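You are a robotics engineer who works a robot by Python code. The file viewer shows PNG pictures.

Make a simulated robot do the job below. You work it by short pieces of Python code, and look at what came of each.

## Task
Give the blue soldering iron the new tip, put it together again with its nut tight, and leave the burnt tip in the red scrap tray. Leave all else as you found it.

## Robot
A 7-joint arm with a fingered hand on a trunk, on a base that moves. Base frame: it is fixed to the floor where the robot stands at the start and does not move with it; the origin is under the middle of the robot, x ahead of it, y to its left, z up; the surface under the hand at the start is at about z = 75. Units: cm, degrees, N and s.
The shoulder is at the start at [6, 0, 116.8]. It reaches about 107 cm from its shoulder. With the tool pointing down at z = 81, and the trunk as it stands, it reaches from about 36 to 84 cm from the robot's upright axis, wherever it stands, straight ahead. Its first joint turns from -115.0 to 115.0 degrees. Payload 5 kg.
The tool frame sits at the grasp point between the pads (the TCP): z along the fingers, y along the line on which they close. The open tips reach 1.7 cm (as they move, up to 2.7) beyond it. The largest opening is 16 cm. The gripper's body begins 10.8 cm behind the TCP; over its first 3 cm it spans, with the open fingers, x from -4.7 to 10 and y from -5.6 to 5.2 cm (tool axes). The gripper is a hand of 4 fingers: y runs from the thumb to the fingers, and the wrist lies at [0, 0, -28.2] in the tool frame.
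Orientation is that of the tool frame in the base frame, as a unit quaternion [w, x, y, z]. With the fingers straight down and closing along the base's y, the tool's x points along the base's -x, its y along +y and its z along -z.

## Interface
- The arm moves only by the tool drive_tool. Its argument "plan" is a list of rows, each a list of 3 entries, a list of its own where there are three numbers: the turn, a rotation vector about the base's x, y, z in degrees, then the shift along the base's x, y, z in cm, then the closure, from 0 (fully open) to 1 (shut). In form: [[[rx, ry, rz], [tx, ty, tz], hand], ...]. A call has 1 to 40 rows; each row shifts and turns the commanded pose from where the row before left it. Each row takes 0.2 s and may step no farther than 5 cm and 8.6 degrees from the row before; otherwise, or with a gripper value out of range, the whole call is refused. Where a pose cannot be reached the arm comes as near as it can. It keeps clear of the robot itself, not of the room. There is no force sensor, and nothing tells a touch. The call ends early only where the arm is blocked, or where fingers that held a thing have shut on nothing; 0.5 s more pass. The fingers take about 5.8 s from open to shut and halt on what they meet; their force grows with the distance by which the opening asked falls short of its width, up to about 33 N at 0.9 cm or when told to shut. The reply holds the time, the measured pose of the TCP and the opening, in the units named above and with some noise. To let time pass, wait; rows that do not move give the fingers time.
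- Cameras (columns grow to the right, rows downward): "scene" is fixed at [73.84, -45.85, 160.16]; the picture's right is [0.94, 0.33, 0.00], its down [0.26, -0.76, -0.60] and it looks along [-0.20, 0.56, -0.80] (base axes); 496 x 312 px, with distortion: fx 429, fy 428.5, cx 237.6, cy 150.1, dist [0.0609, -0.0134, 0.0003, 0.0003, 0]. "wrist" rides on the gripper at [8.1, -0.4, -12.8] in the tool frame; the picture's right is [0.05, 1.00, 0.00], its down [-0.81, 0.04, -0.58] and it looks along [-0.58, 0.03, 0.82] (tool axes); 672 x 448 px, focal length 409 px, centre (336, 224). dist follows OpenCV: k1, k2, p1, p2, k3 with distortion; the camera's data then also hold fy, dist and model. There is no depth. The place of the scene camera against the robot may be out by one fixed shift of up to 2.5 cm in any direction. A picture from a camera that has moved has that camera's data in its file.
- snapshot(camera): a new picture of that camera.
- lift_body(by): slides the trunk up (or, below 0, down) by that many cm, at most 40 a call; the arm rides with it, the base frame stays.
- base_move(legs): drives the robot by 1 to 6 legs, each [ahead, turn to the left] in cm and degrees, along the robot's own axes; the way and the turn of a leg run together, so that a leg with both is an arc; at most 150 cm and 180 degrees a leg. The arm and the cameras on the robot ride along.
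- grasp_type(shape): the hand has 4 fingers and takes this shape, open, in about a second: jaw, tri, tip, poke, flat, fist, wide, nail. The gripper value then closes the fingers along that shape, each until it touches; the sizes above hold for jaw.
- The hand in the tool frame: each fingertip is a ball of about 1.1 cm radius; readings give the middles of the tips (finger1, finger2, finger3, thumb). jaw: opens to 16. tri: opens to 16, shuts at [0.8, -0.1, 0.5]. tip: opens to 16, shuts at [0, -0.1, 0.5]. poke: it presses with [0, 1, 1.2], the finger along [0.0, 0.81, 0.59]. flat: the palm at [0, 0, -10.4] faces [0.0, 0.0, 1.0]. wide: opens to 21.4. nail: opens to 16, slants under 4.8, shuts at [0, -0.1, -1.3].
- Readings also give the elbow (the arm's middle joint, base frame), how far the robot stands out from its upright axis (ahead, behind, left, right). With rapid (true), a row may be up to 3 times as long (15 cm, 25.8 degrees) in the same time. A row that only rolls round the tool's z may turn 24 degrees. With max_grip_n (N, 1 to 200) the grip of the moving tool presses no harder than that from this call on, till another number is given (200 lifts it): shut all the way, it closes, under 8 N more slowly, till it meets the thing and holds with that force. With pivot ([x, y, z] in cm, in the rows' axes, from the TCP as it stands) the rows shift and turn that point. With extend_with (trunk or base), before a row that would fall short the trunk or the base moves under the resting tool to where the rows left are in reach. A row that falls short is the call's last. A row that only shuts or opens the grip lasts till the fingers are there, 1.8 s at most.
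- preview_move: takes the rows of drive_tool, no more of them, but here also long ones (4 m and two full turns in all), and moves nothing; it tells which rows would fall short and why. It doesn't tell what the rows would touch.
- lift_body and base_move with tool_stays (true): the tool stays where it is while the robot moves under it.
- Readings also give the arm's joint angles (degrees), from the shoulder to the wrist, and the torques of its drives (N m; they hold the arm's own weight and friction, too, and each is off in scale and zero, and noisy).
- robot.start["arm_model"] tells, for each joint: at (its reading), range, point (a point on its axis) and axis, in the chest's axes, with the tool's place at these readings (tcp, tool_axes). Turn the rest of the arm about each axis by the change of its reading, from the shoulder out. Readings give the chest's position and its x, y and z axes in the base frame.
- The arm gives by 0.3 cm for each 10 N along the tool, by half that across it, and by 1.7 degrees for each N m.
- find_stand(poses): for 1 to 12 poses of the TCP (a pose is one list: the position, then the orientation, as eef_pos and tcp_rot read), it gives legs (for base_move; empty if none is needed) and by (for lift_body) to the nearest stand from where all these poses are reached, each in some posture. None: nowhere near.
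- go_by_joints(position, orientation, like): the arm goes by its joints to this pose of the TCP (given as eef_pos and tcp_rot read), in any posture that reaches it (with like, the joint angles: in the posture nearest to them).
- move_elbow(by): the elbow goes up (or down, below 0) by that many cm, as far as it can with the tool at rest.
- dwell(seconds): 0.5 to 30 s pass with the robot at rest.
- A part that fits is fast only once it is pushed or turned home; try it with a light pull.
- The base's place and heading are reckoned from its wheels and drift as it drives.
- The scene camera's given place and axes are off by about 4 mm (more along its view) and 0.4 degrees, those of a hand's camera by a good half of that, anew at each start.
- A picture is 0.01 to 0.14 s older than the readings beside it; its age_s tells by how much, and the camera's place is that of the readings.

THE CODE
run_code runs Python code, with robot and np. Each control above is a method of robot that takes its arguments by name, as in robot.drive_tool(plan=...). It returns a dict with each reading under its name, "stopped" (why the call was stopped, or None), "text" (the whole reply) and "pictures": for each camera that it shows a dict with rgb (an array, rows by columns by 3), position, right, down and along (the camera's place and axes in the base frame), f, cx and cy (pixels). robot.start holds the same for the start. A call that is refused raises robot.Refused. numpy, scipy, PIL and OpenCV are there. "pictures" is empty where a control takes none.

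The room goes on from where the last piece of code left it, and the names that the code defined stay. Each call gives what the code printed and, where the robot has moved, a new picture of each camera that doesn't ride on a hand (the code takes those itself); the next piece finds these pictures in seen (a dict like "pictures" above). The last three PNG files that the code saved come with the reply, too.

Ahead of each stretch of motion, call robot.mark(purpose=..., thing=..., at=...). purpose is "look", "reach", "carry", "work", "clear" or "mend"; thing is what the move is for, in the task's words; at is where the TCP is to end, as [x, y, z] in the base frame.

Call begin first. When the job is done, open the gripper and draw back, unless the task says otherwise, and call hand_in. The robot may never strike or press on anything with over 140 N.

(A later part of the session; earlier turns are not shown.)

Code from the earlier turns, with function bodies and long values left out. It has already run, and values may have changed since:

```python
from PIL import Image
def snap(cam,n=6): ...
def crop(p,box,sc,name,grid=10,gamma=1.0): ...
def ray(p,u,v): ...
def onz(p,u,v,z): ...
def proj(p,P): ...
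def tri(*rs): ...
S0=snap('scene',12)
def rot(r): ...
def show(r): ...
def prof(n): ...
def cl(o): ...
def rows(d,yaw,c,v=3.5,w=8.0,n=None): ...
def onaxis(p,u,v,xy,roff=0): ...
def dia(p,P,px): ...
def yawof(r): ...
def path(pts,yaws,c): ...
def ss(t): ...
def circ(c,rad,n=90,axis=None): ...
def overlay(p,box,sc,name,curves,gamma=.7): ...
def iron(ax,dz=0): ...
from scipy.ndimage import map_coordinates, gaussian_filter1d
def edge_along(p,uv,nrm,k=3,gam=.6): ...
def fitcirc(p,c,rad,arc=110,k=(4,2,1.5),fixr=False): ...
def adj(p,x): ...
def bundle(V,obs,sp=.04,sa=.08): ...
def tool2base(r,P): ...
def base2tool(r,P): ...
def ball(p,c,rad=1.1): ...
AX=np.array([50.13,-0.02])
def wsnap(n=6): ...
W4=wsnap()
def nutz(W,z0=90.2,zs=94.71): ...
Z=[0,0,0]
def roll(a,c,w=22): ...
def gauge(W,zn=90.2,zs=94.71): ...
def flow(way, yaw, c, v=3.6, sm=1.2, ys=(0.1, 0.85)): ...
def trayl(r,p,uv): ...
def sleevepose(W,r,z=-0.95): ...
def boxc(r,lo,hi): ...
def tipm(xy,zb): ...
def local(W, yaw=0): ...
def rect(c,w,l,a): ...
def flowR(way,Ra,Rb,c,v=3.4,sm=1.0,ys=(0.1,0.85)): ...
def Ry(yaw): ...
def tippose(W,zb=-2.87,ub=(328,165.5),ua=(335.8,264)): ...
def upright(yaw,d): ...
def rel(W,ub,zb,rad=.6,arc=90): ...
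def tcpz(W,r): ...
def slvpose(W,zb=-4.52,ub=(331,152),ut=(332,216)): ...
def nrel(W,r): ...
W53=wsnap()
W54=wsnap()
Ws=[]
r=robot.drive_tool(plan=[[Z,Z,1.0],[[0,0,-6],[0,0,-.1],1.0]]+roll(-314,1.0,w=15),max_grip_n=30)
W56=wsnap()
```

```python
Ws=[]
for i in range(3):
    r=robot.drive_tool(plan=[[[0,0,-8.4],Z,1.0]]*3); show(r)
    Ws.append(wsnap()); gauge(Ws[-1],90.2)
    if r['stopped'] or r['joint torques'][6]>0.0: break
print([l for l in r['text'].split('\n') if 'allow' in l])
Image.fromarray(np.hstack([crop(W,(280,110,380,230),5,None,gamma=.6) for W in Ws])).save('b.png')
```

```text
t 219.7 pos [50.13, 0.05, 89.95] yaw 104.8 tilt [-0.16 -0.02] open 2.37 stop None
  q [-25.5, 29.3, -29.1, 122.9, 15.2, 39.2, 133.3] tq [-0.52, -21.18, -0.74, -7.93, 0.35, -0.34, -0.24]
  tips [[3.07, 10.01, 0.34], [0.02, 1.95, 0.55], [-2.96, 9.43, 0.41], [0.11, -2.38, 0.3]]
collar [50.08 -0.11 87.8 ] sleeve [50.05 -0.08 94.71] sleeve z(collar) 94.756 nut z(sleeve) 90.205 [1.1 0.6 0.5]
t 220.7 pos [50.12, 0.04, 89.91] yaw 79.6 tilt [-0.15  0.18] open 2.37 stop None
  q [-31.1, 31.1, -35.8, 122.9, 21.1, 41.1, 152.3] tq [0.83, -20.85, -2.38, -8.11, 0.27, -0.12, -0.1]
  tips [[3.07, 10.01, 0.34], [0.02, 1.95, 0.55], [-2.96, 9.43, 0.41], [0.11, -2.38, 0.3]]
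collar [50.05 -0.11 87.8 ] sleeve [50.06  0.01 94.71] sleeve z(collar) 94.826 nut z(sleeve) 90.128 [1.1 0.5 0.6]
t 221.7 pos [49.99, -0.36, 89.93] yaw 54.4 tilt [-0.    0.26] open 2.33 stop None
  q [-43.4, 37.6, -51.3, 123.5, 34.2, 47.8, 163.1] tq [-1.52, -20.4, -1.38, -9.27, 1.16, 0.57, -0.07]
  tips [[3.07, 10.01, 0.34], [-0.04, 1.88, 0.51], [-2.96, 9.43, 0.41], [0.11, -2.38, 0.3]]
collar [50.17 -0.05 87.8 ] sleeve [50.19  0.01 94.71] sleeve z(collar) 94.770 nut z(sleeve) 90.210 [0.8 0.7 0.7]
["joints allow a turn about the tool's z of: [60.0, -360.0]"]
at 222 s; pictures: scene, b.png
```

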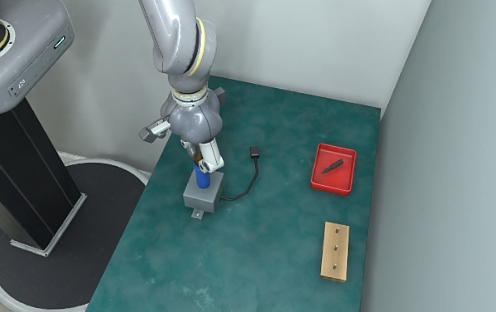

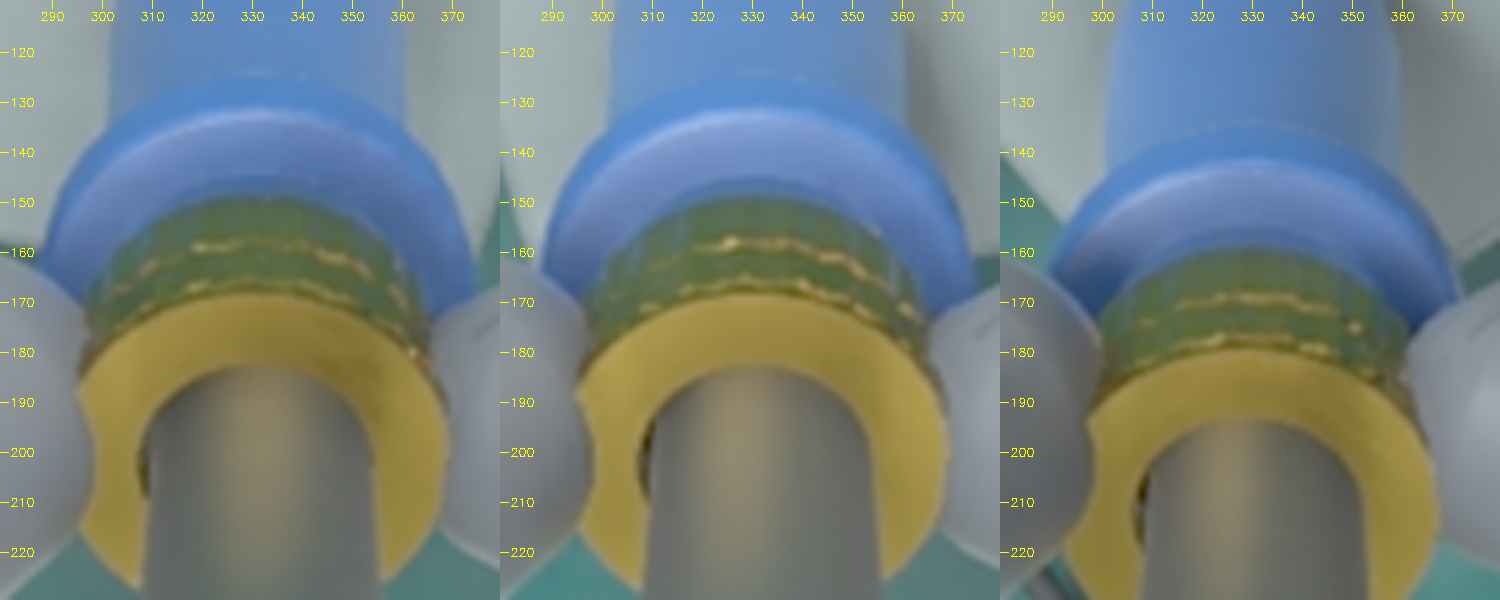

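```python
robot.mark(purpose='work',thing='nut (fresh grip for the last tightening)',at=[50.12,0,89.9])
r=robot.drive_tool(plan=[[Z,Z,cl(4.2)]]+roll(66,cl(4.2))+[[Z,Z,cl(4.2)]]); show(r)
W60=wsnap(); gauge(W60,90.2)
L=local(W60,yawof(r)); z=tcpz(W60,r); cn,_,e=fitcirc(L,[0,0,90.2-z],1.42,arc=80,k=(5,2,1.5),fixr=True); print(z,cn,e)
```

```text
t 224.7 pos [50.15, -0.06, 89.91] yaw 120.0 tilt [-0.21 -0.14] open 4.18 stop None
  q [-32.9, 31.9, -37.9, 122.9, 22.6, 41.6, 110.5] tq [-0.51, -19.22, -1.21, -6.1, 0.04, -0.19, -0.27]
  tips [[3.0, 12.47, -1.54], [-0.05, 3.12, 0.68], [-3.03, 12.54, -1.43], [-0.01, -3.36, 0.41]]
collar [50.16  0.08 87.8 ] sleeve [50.08  0.17 94.71] sleeve z(collar) 94.834 nut z(sleeve) 90.088 [1.8 0.4 0.6]
89.97408288735643 [0.04 0.04 0.23] 0.003981840333262543
at 225 s; pictures: scene
```

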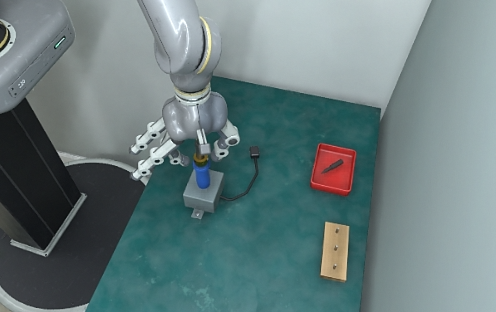

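```python
robot.mark(purpose='work',thing='nut (tighten)',at=[50.12,0,89.85])
r=robot.drive_tool(plan=[[Z,[0.01,0.03,-.05],cl(3.6)],[Z,Z,1.0]],max_grip_n=33); show(r)
Ws=[wsnap(10)]; rs_=[r]
for i in range(4):
    r=robot.drive_tool(plan=[[[0,0,-2.5],Z,1.0]]*2); show(r)
    Ws.append(wsnap(10)); rs_.append(r)
    if r['stopped']: break
def unwrap(W):
    cn,_,e=fitcirc(W,[50.15,0,90.2],1.42,arc=65,k=(6,2,1.5),fixr=True)
    a=np.radians(np.arange(-130,-10,.1)); z=np.arange(90.3,88.5,-.0125)
    A,ZZ=np.meshgrid(a,z); P=np.c_[cn[0]+1.45*np.cos(A).ravel(),cn[1]+1.45*np.sin(A).ravel(),ZZ.ravel()]
    uv=proj(W,P); im=np.stack([map_coordinates(W['rgb'][...,c],[uv[:,1],uv[:,0]],order=3).reshape(A.shape) for c in range(3)],-1)
    print(cn,proj(W,cn)); return im
U=[unwrap(W) for W in Ws]
Image.fromarray(np.clip(np.vstack(U)*2.8,0,255).astype(np.uint8)).save('a.png')
```

```text
t 226.2 pos [49.98, 0.14, 89.81] yaw 120.0 tilt [-0.27 -0.24] open 2.71 stop None
  q [-33.0, 31.9, -37.8, 123.0, 22.7, 41.5, 110.6] tq [1.24, -19.6, -3.25, -7.85, -0.22, -0.75, -0.23]
  tips [[2.96, 11.01, -0.42], [-0.03, 2.01, 0.42], [-3.04, 11.24, -0.29], [0.04, -2.42, 0.28]]
t 227.1 pos [50.02, 0.13, 89.82] yaw 115.3 tilt [-0.06 -0.1 ] open 2.7 stop None
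  q [-33.9, 32.2, -38.9, 123.2, 24.0, 41.7, 114.1] tq [0.94, -19.38, -3.26, -6.97, 0.04, -0.29, -0.25]
  tips [[2.98, 9.68, 0.4], [-0.03, 2.01, 0.42], [-2.97, 9.5, 0.36], [0.04, -2.42, 0.28]]
t 227.8 pos [50.2, 0.08, 89.7] yaw 110.9 tilt [-0.22 -0.12] open 2.7 stop None
  q [-35.1, 32.9, -40.2, 122.9, 24.7, 42.5, 117.8] tq [0.9, -19.5, -2.64, -7.67, 0.36, -0.19, -0.07]
  tips [[3.01, 9.51, 0.48], [-0.03, 2.01, 0.42], [-3.06, 9.43, 0.52], [0.04, -2.42, 0.28]]
t 228.9 pos [50.21, 0.08, 89.74] yaw 105.8 tilt [-0.14 -0.18] open 2.67 stop None
  q [-36.1, 33.2, -41.5, 123.1, 26.1, 42.8, 121.6] tq [1.33, -20.04, -3.41, -8.34, 0.07, -0.43, -0.15]
  tips [[3.11, 9.35, 0.51], [-0.03, 2.01, 0.42], [-3.06, 9.43, 0.52], [0.04, -2.42, 0.28]]
t 229.6 pos [50.13, 0.08, 89.81] yaw 101.0 tilt [-0.31 -0.19] open 2.66 stop None
  q [-37.1, 33.9, -42.9, 122.8, 26.7, 43.8, 125.2] tq [1.38, -20.16, -3.85, -8.05, 0.3, -0.41, 0.04]
  tips [[3.11, 9.35, 0.51], [-0.03, 2.01, 0.42], [-3.06, 9.43, 0.52], [0.04, -2.32, 0.21]]
[50.13  0.09 90.2 ] [[330.66 201.1 ]]
[50.2   0.01 90.2 ] [[331.12 201.87]]
[50.13  0.08 90.2 ] [[331.64 201.55]]
[50.18 -0.02 90.2 ] [[331.5  200.99]]
[50.08 -0.1  90.2 ] [[331.41 202.97]]
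at 230 s; pictures: scene, a.png
```

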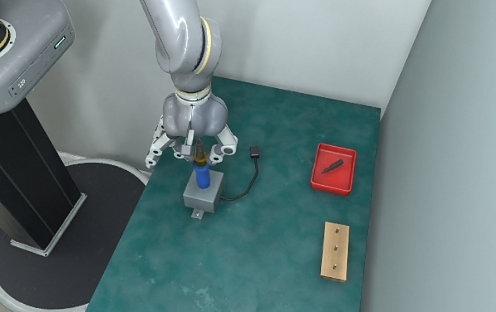

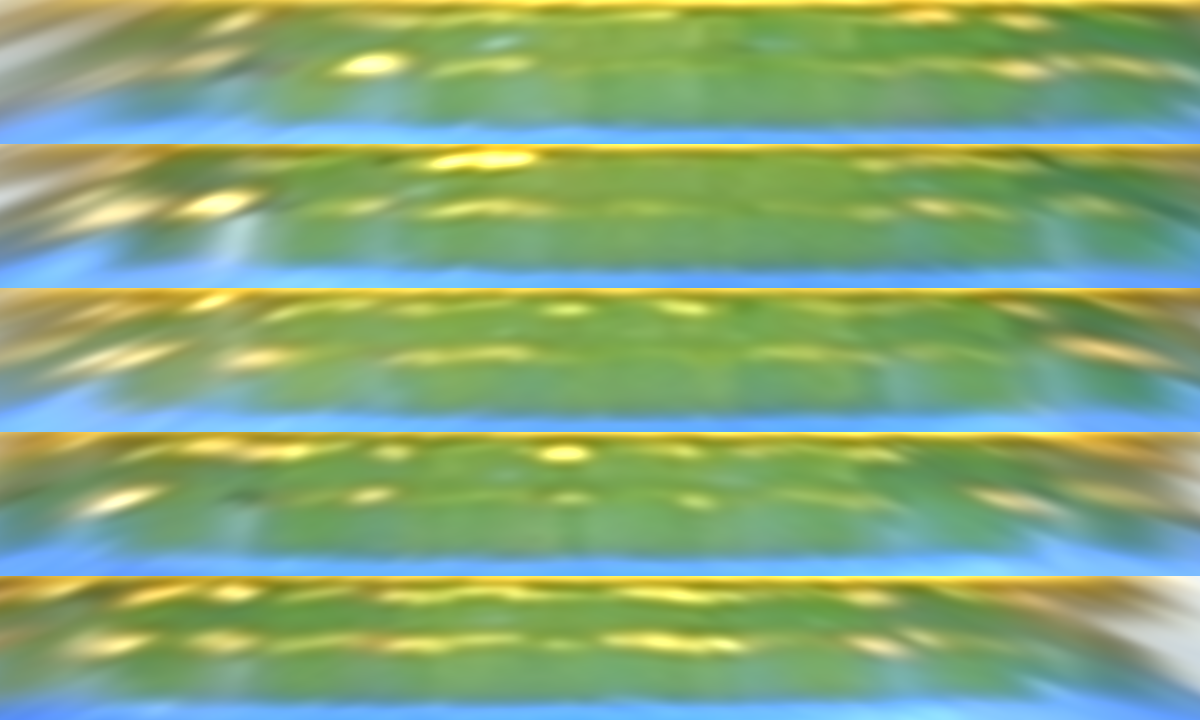

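```python
robot.mark(purpose='clear',thing='nut',at=[47,-12,107])
r=robot.drive_tool(plan=[[Z,Z,cl(5)]]); show(r)
W70=wsnap(10); gauge(W70,90.2)
pl=flow([[50.13,0,89.86],[50.13,0,103],[47,-12,107]],0,0.0,v=3.3,sm=1.0)
r=robot.drive_tool(plan=pl+[[Z,Z,0.0]]); show(r)
S70=snap('scene',12); W71=wsnap()
Image.fromarray(np.hstack([crop(S,(180,125,222,195),14,None,gamma=.7) for S in (S0,S70)])).save('a.png')
Image.fromarray(np.hstack([crop(W,(265,110,395,400),4,None,gamma=.7) for W in (W4,W70)])).save('b.png')
Image.fromarray(np.hstack([crop(S,(170,120,370,312),4,None,gamma=.9,grid=20) for S in (S0,S70)])).save('c.png')
```

```text
t 231.7 pos [50.09, 0.08, 89.85] yaw 100.6 tilt [-0.07 -0.09] open 5.0 stop None
  q [-37.2, 33.8, -43.0, 122.9, 26.8, 43.8, 125.5] tq [0.16, -18.57, -2.45, -6.5, 0.0, -0.1, -0.21]
  tips [[2.94, 11.64, -0.82], [0.04, 3.5, 0.65], [-3.06, 12.43, -1.55], [-0.03, -3.73, 0.39]]
collar [50.06 -0.05 87.8 ] sleeve [50.06 -0.03 94.71] sleeve z(collar) 94.731 nut z(sleeve) 90.241 [1.4 0.5 0.5]
t 234.8 pos [46.83, -11.82, 107.0] yaw 100.1 tilt [0.07 0.09] open 16.0 stop None
  q [-41.3, 12.9, -63.2, 119.2, -3.8, 65.4, 122.8] tq [0.28, -9.6, -0.05, -10.47, 0.02, -0.23, -0.25]
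  tips [[2.99, 11.93, -0.88], [0.02, 9.0, 0.69], [-3.06, 12.43, -1.55], [0.07, -9.28, 0.41]]
at 235 s; pictures: scene, a.png, b.png, c.png
```

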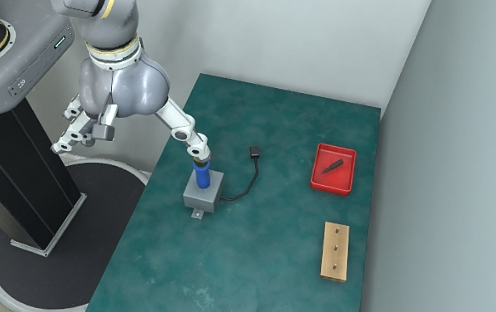

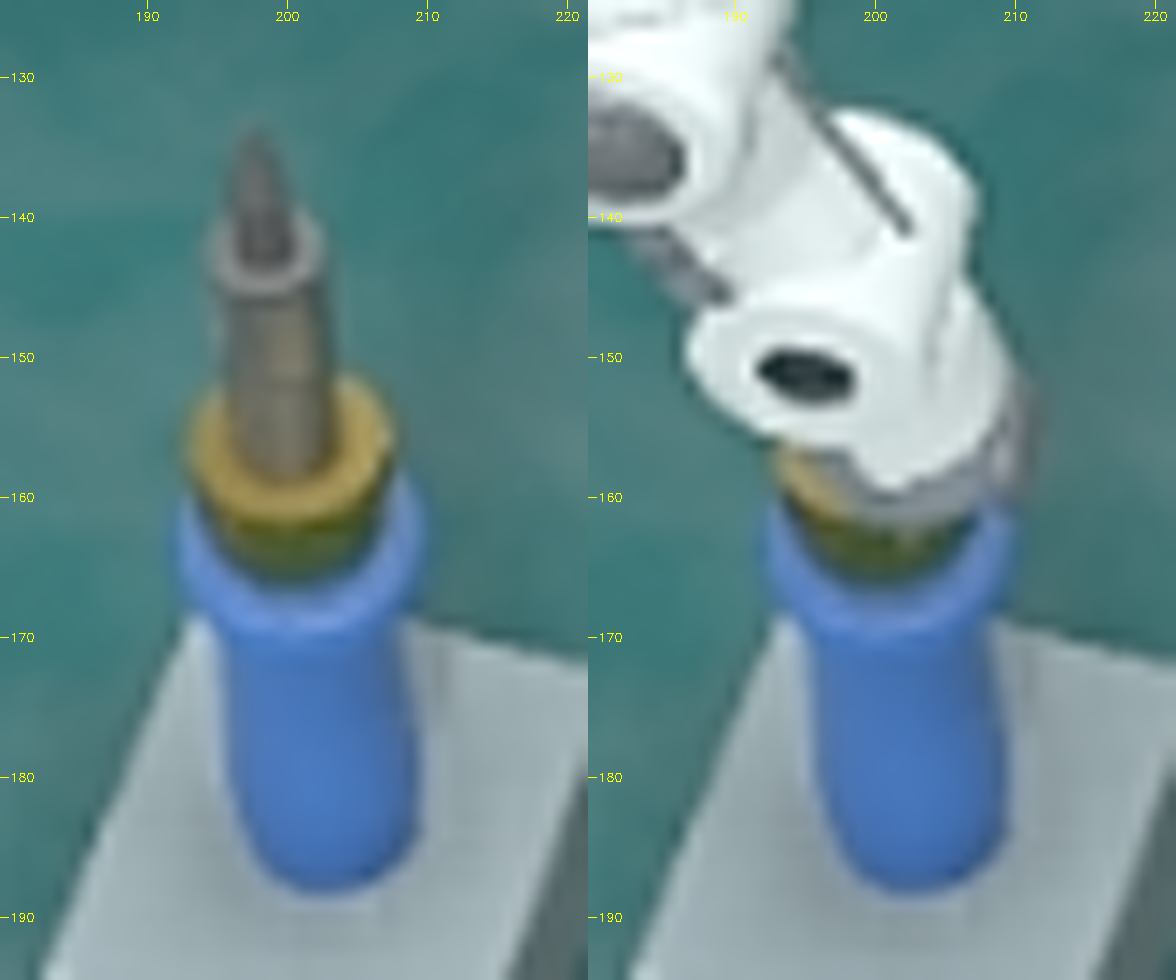

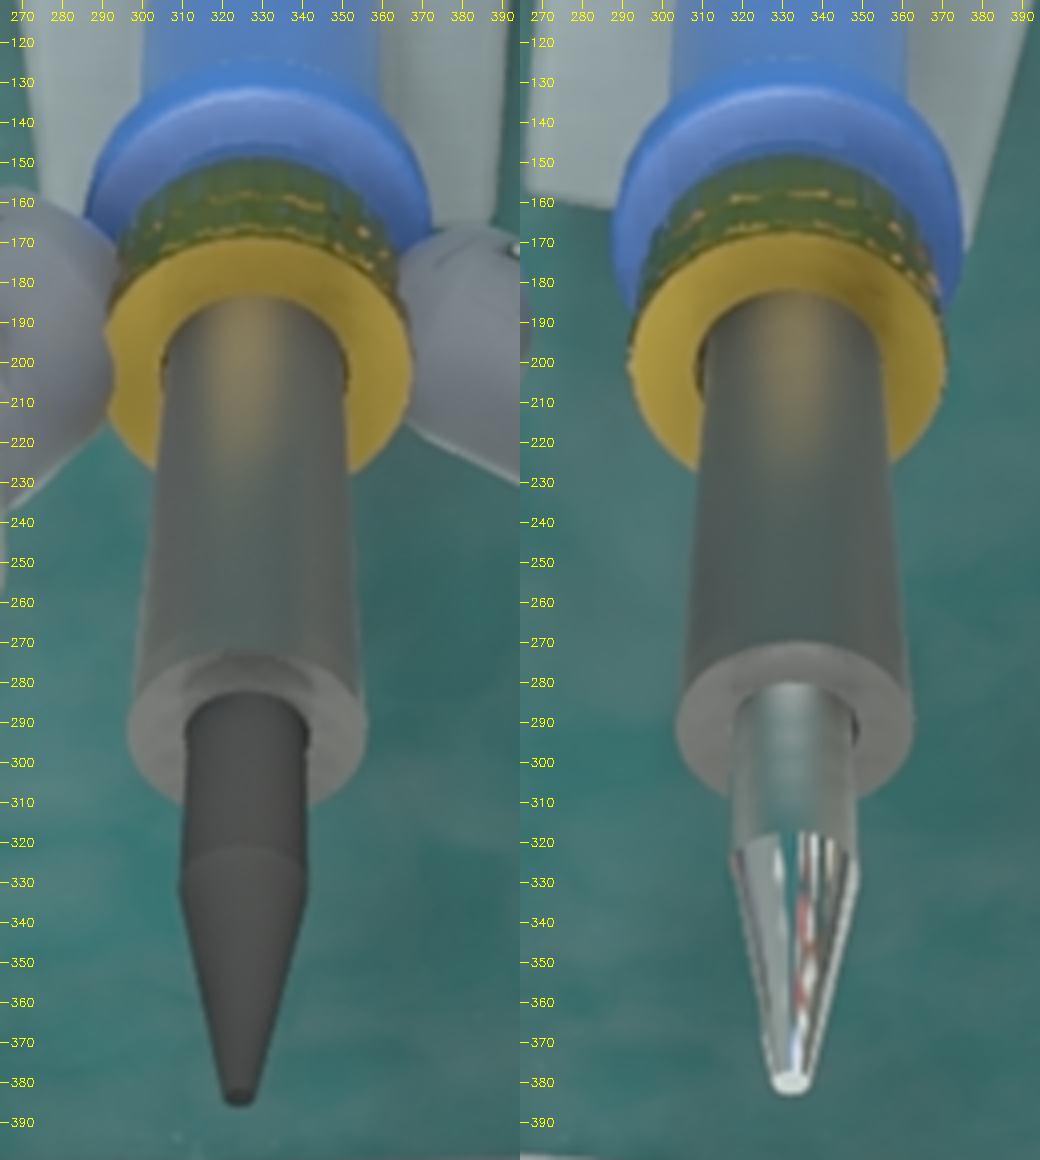

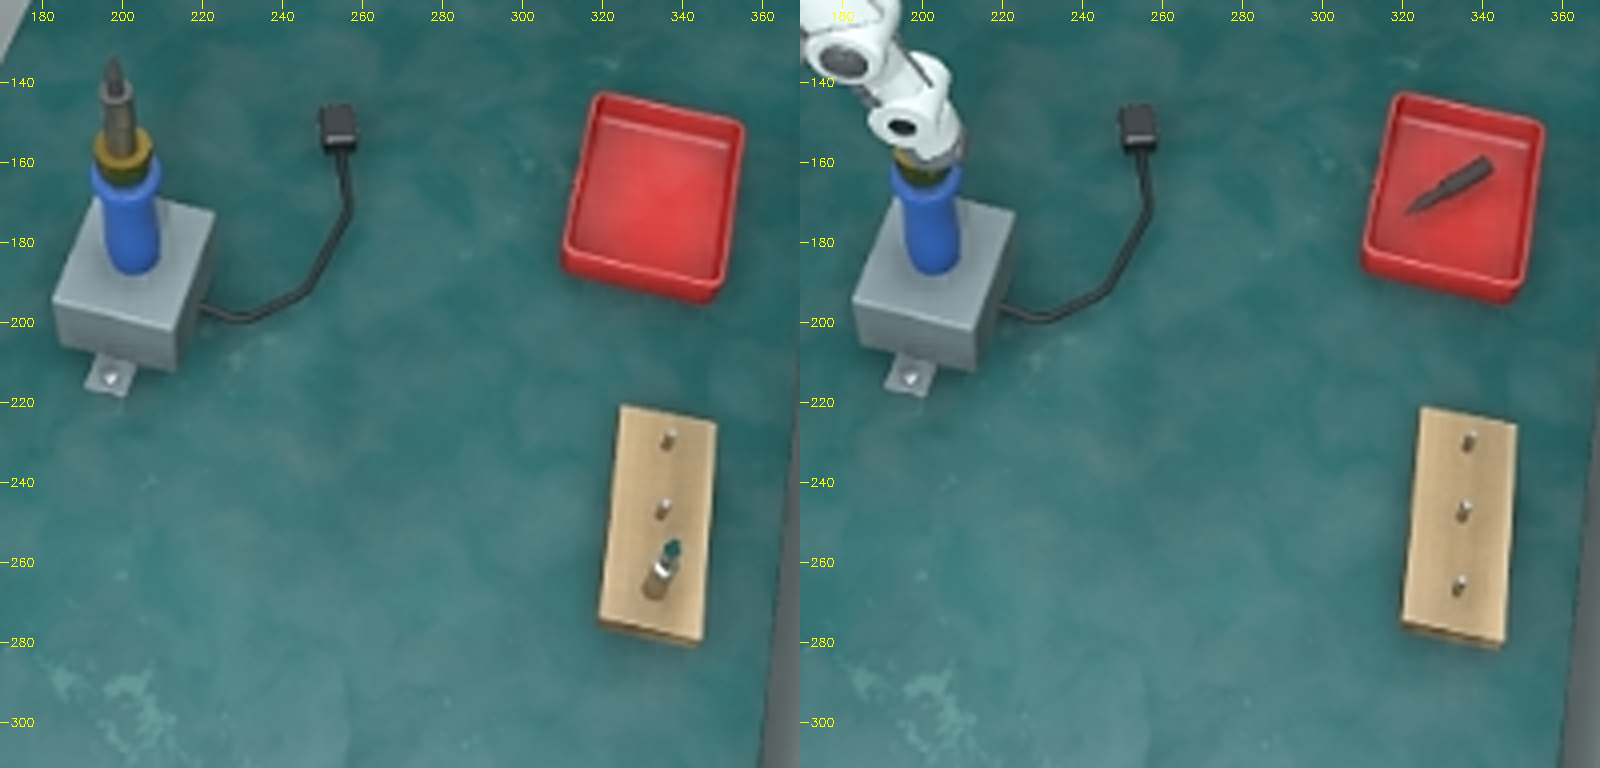

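```python
crop(W71,(0,0,672,448),2,'a.png',grid=50)
```

```text
at 235 s; pictures: a.png
```

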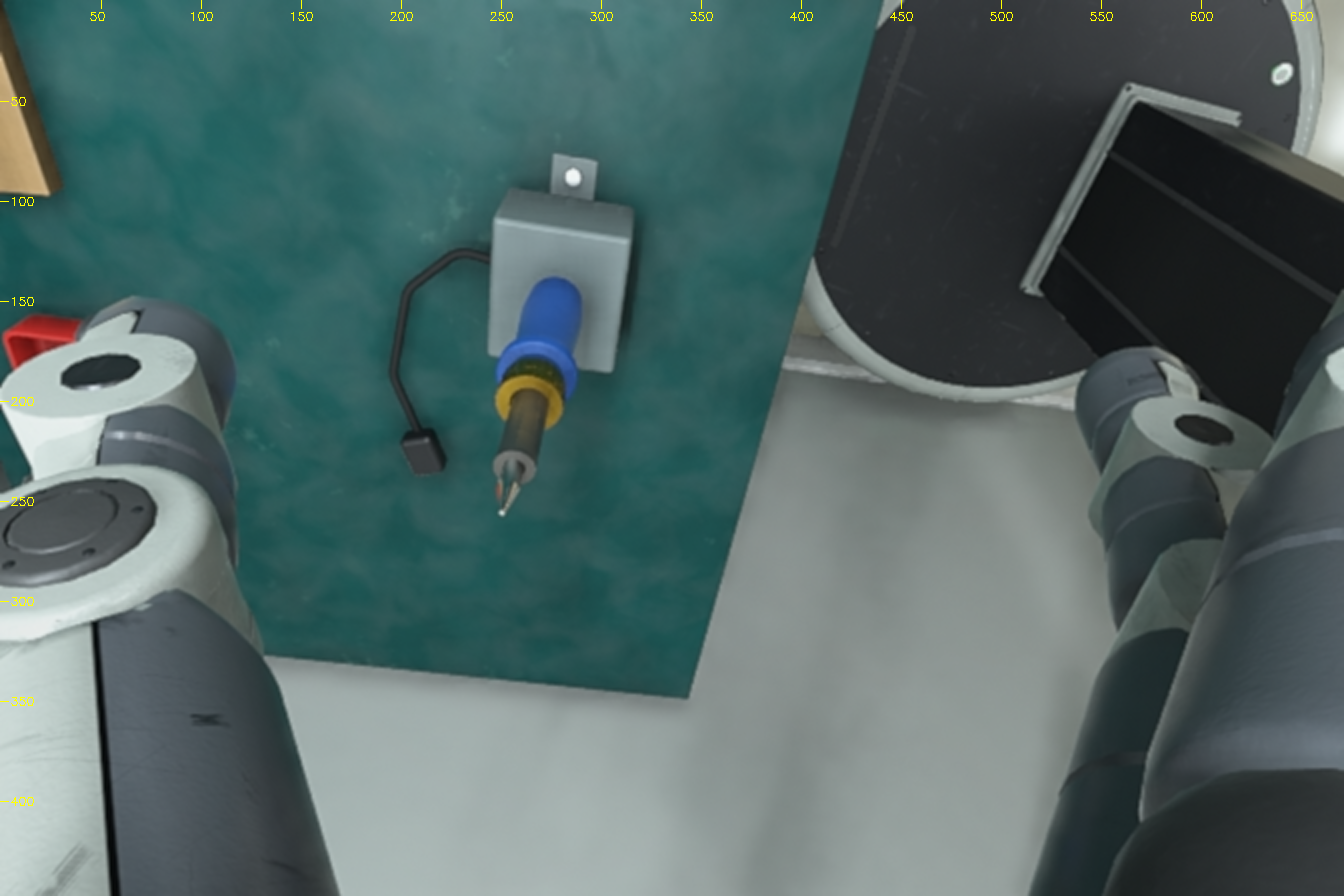

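Request:
hand_in()

```text
Handed in.
```

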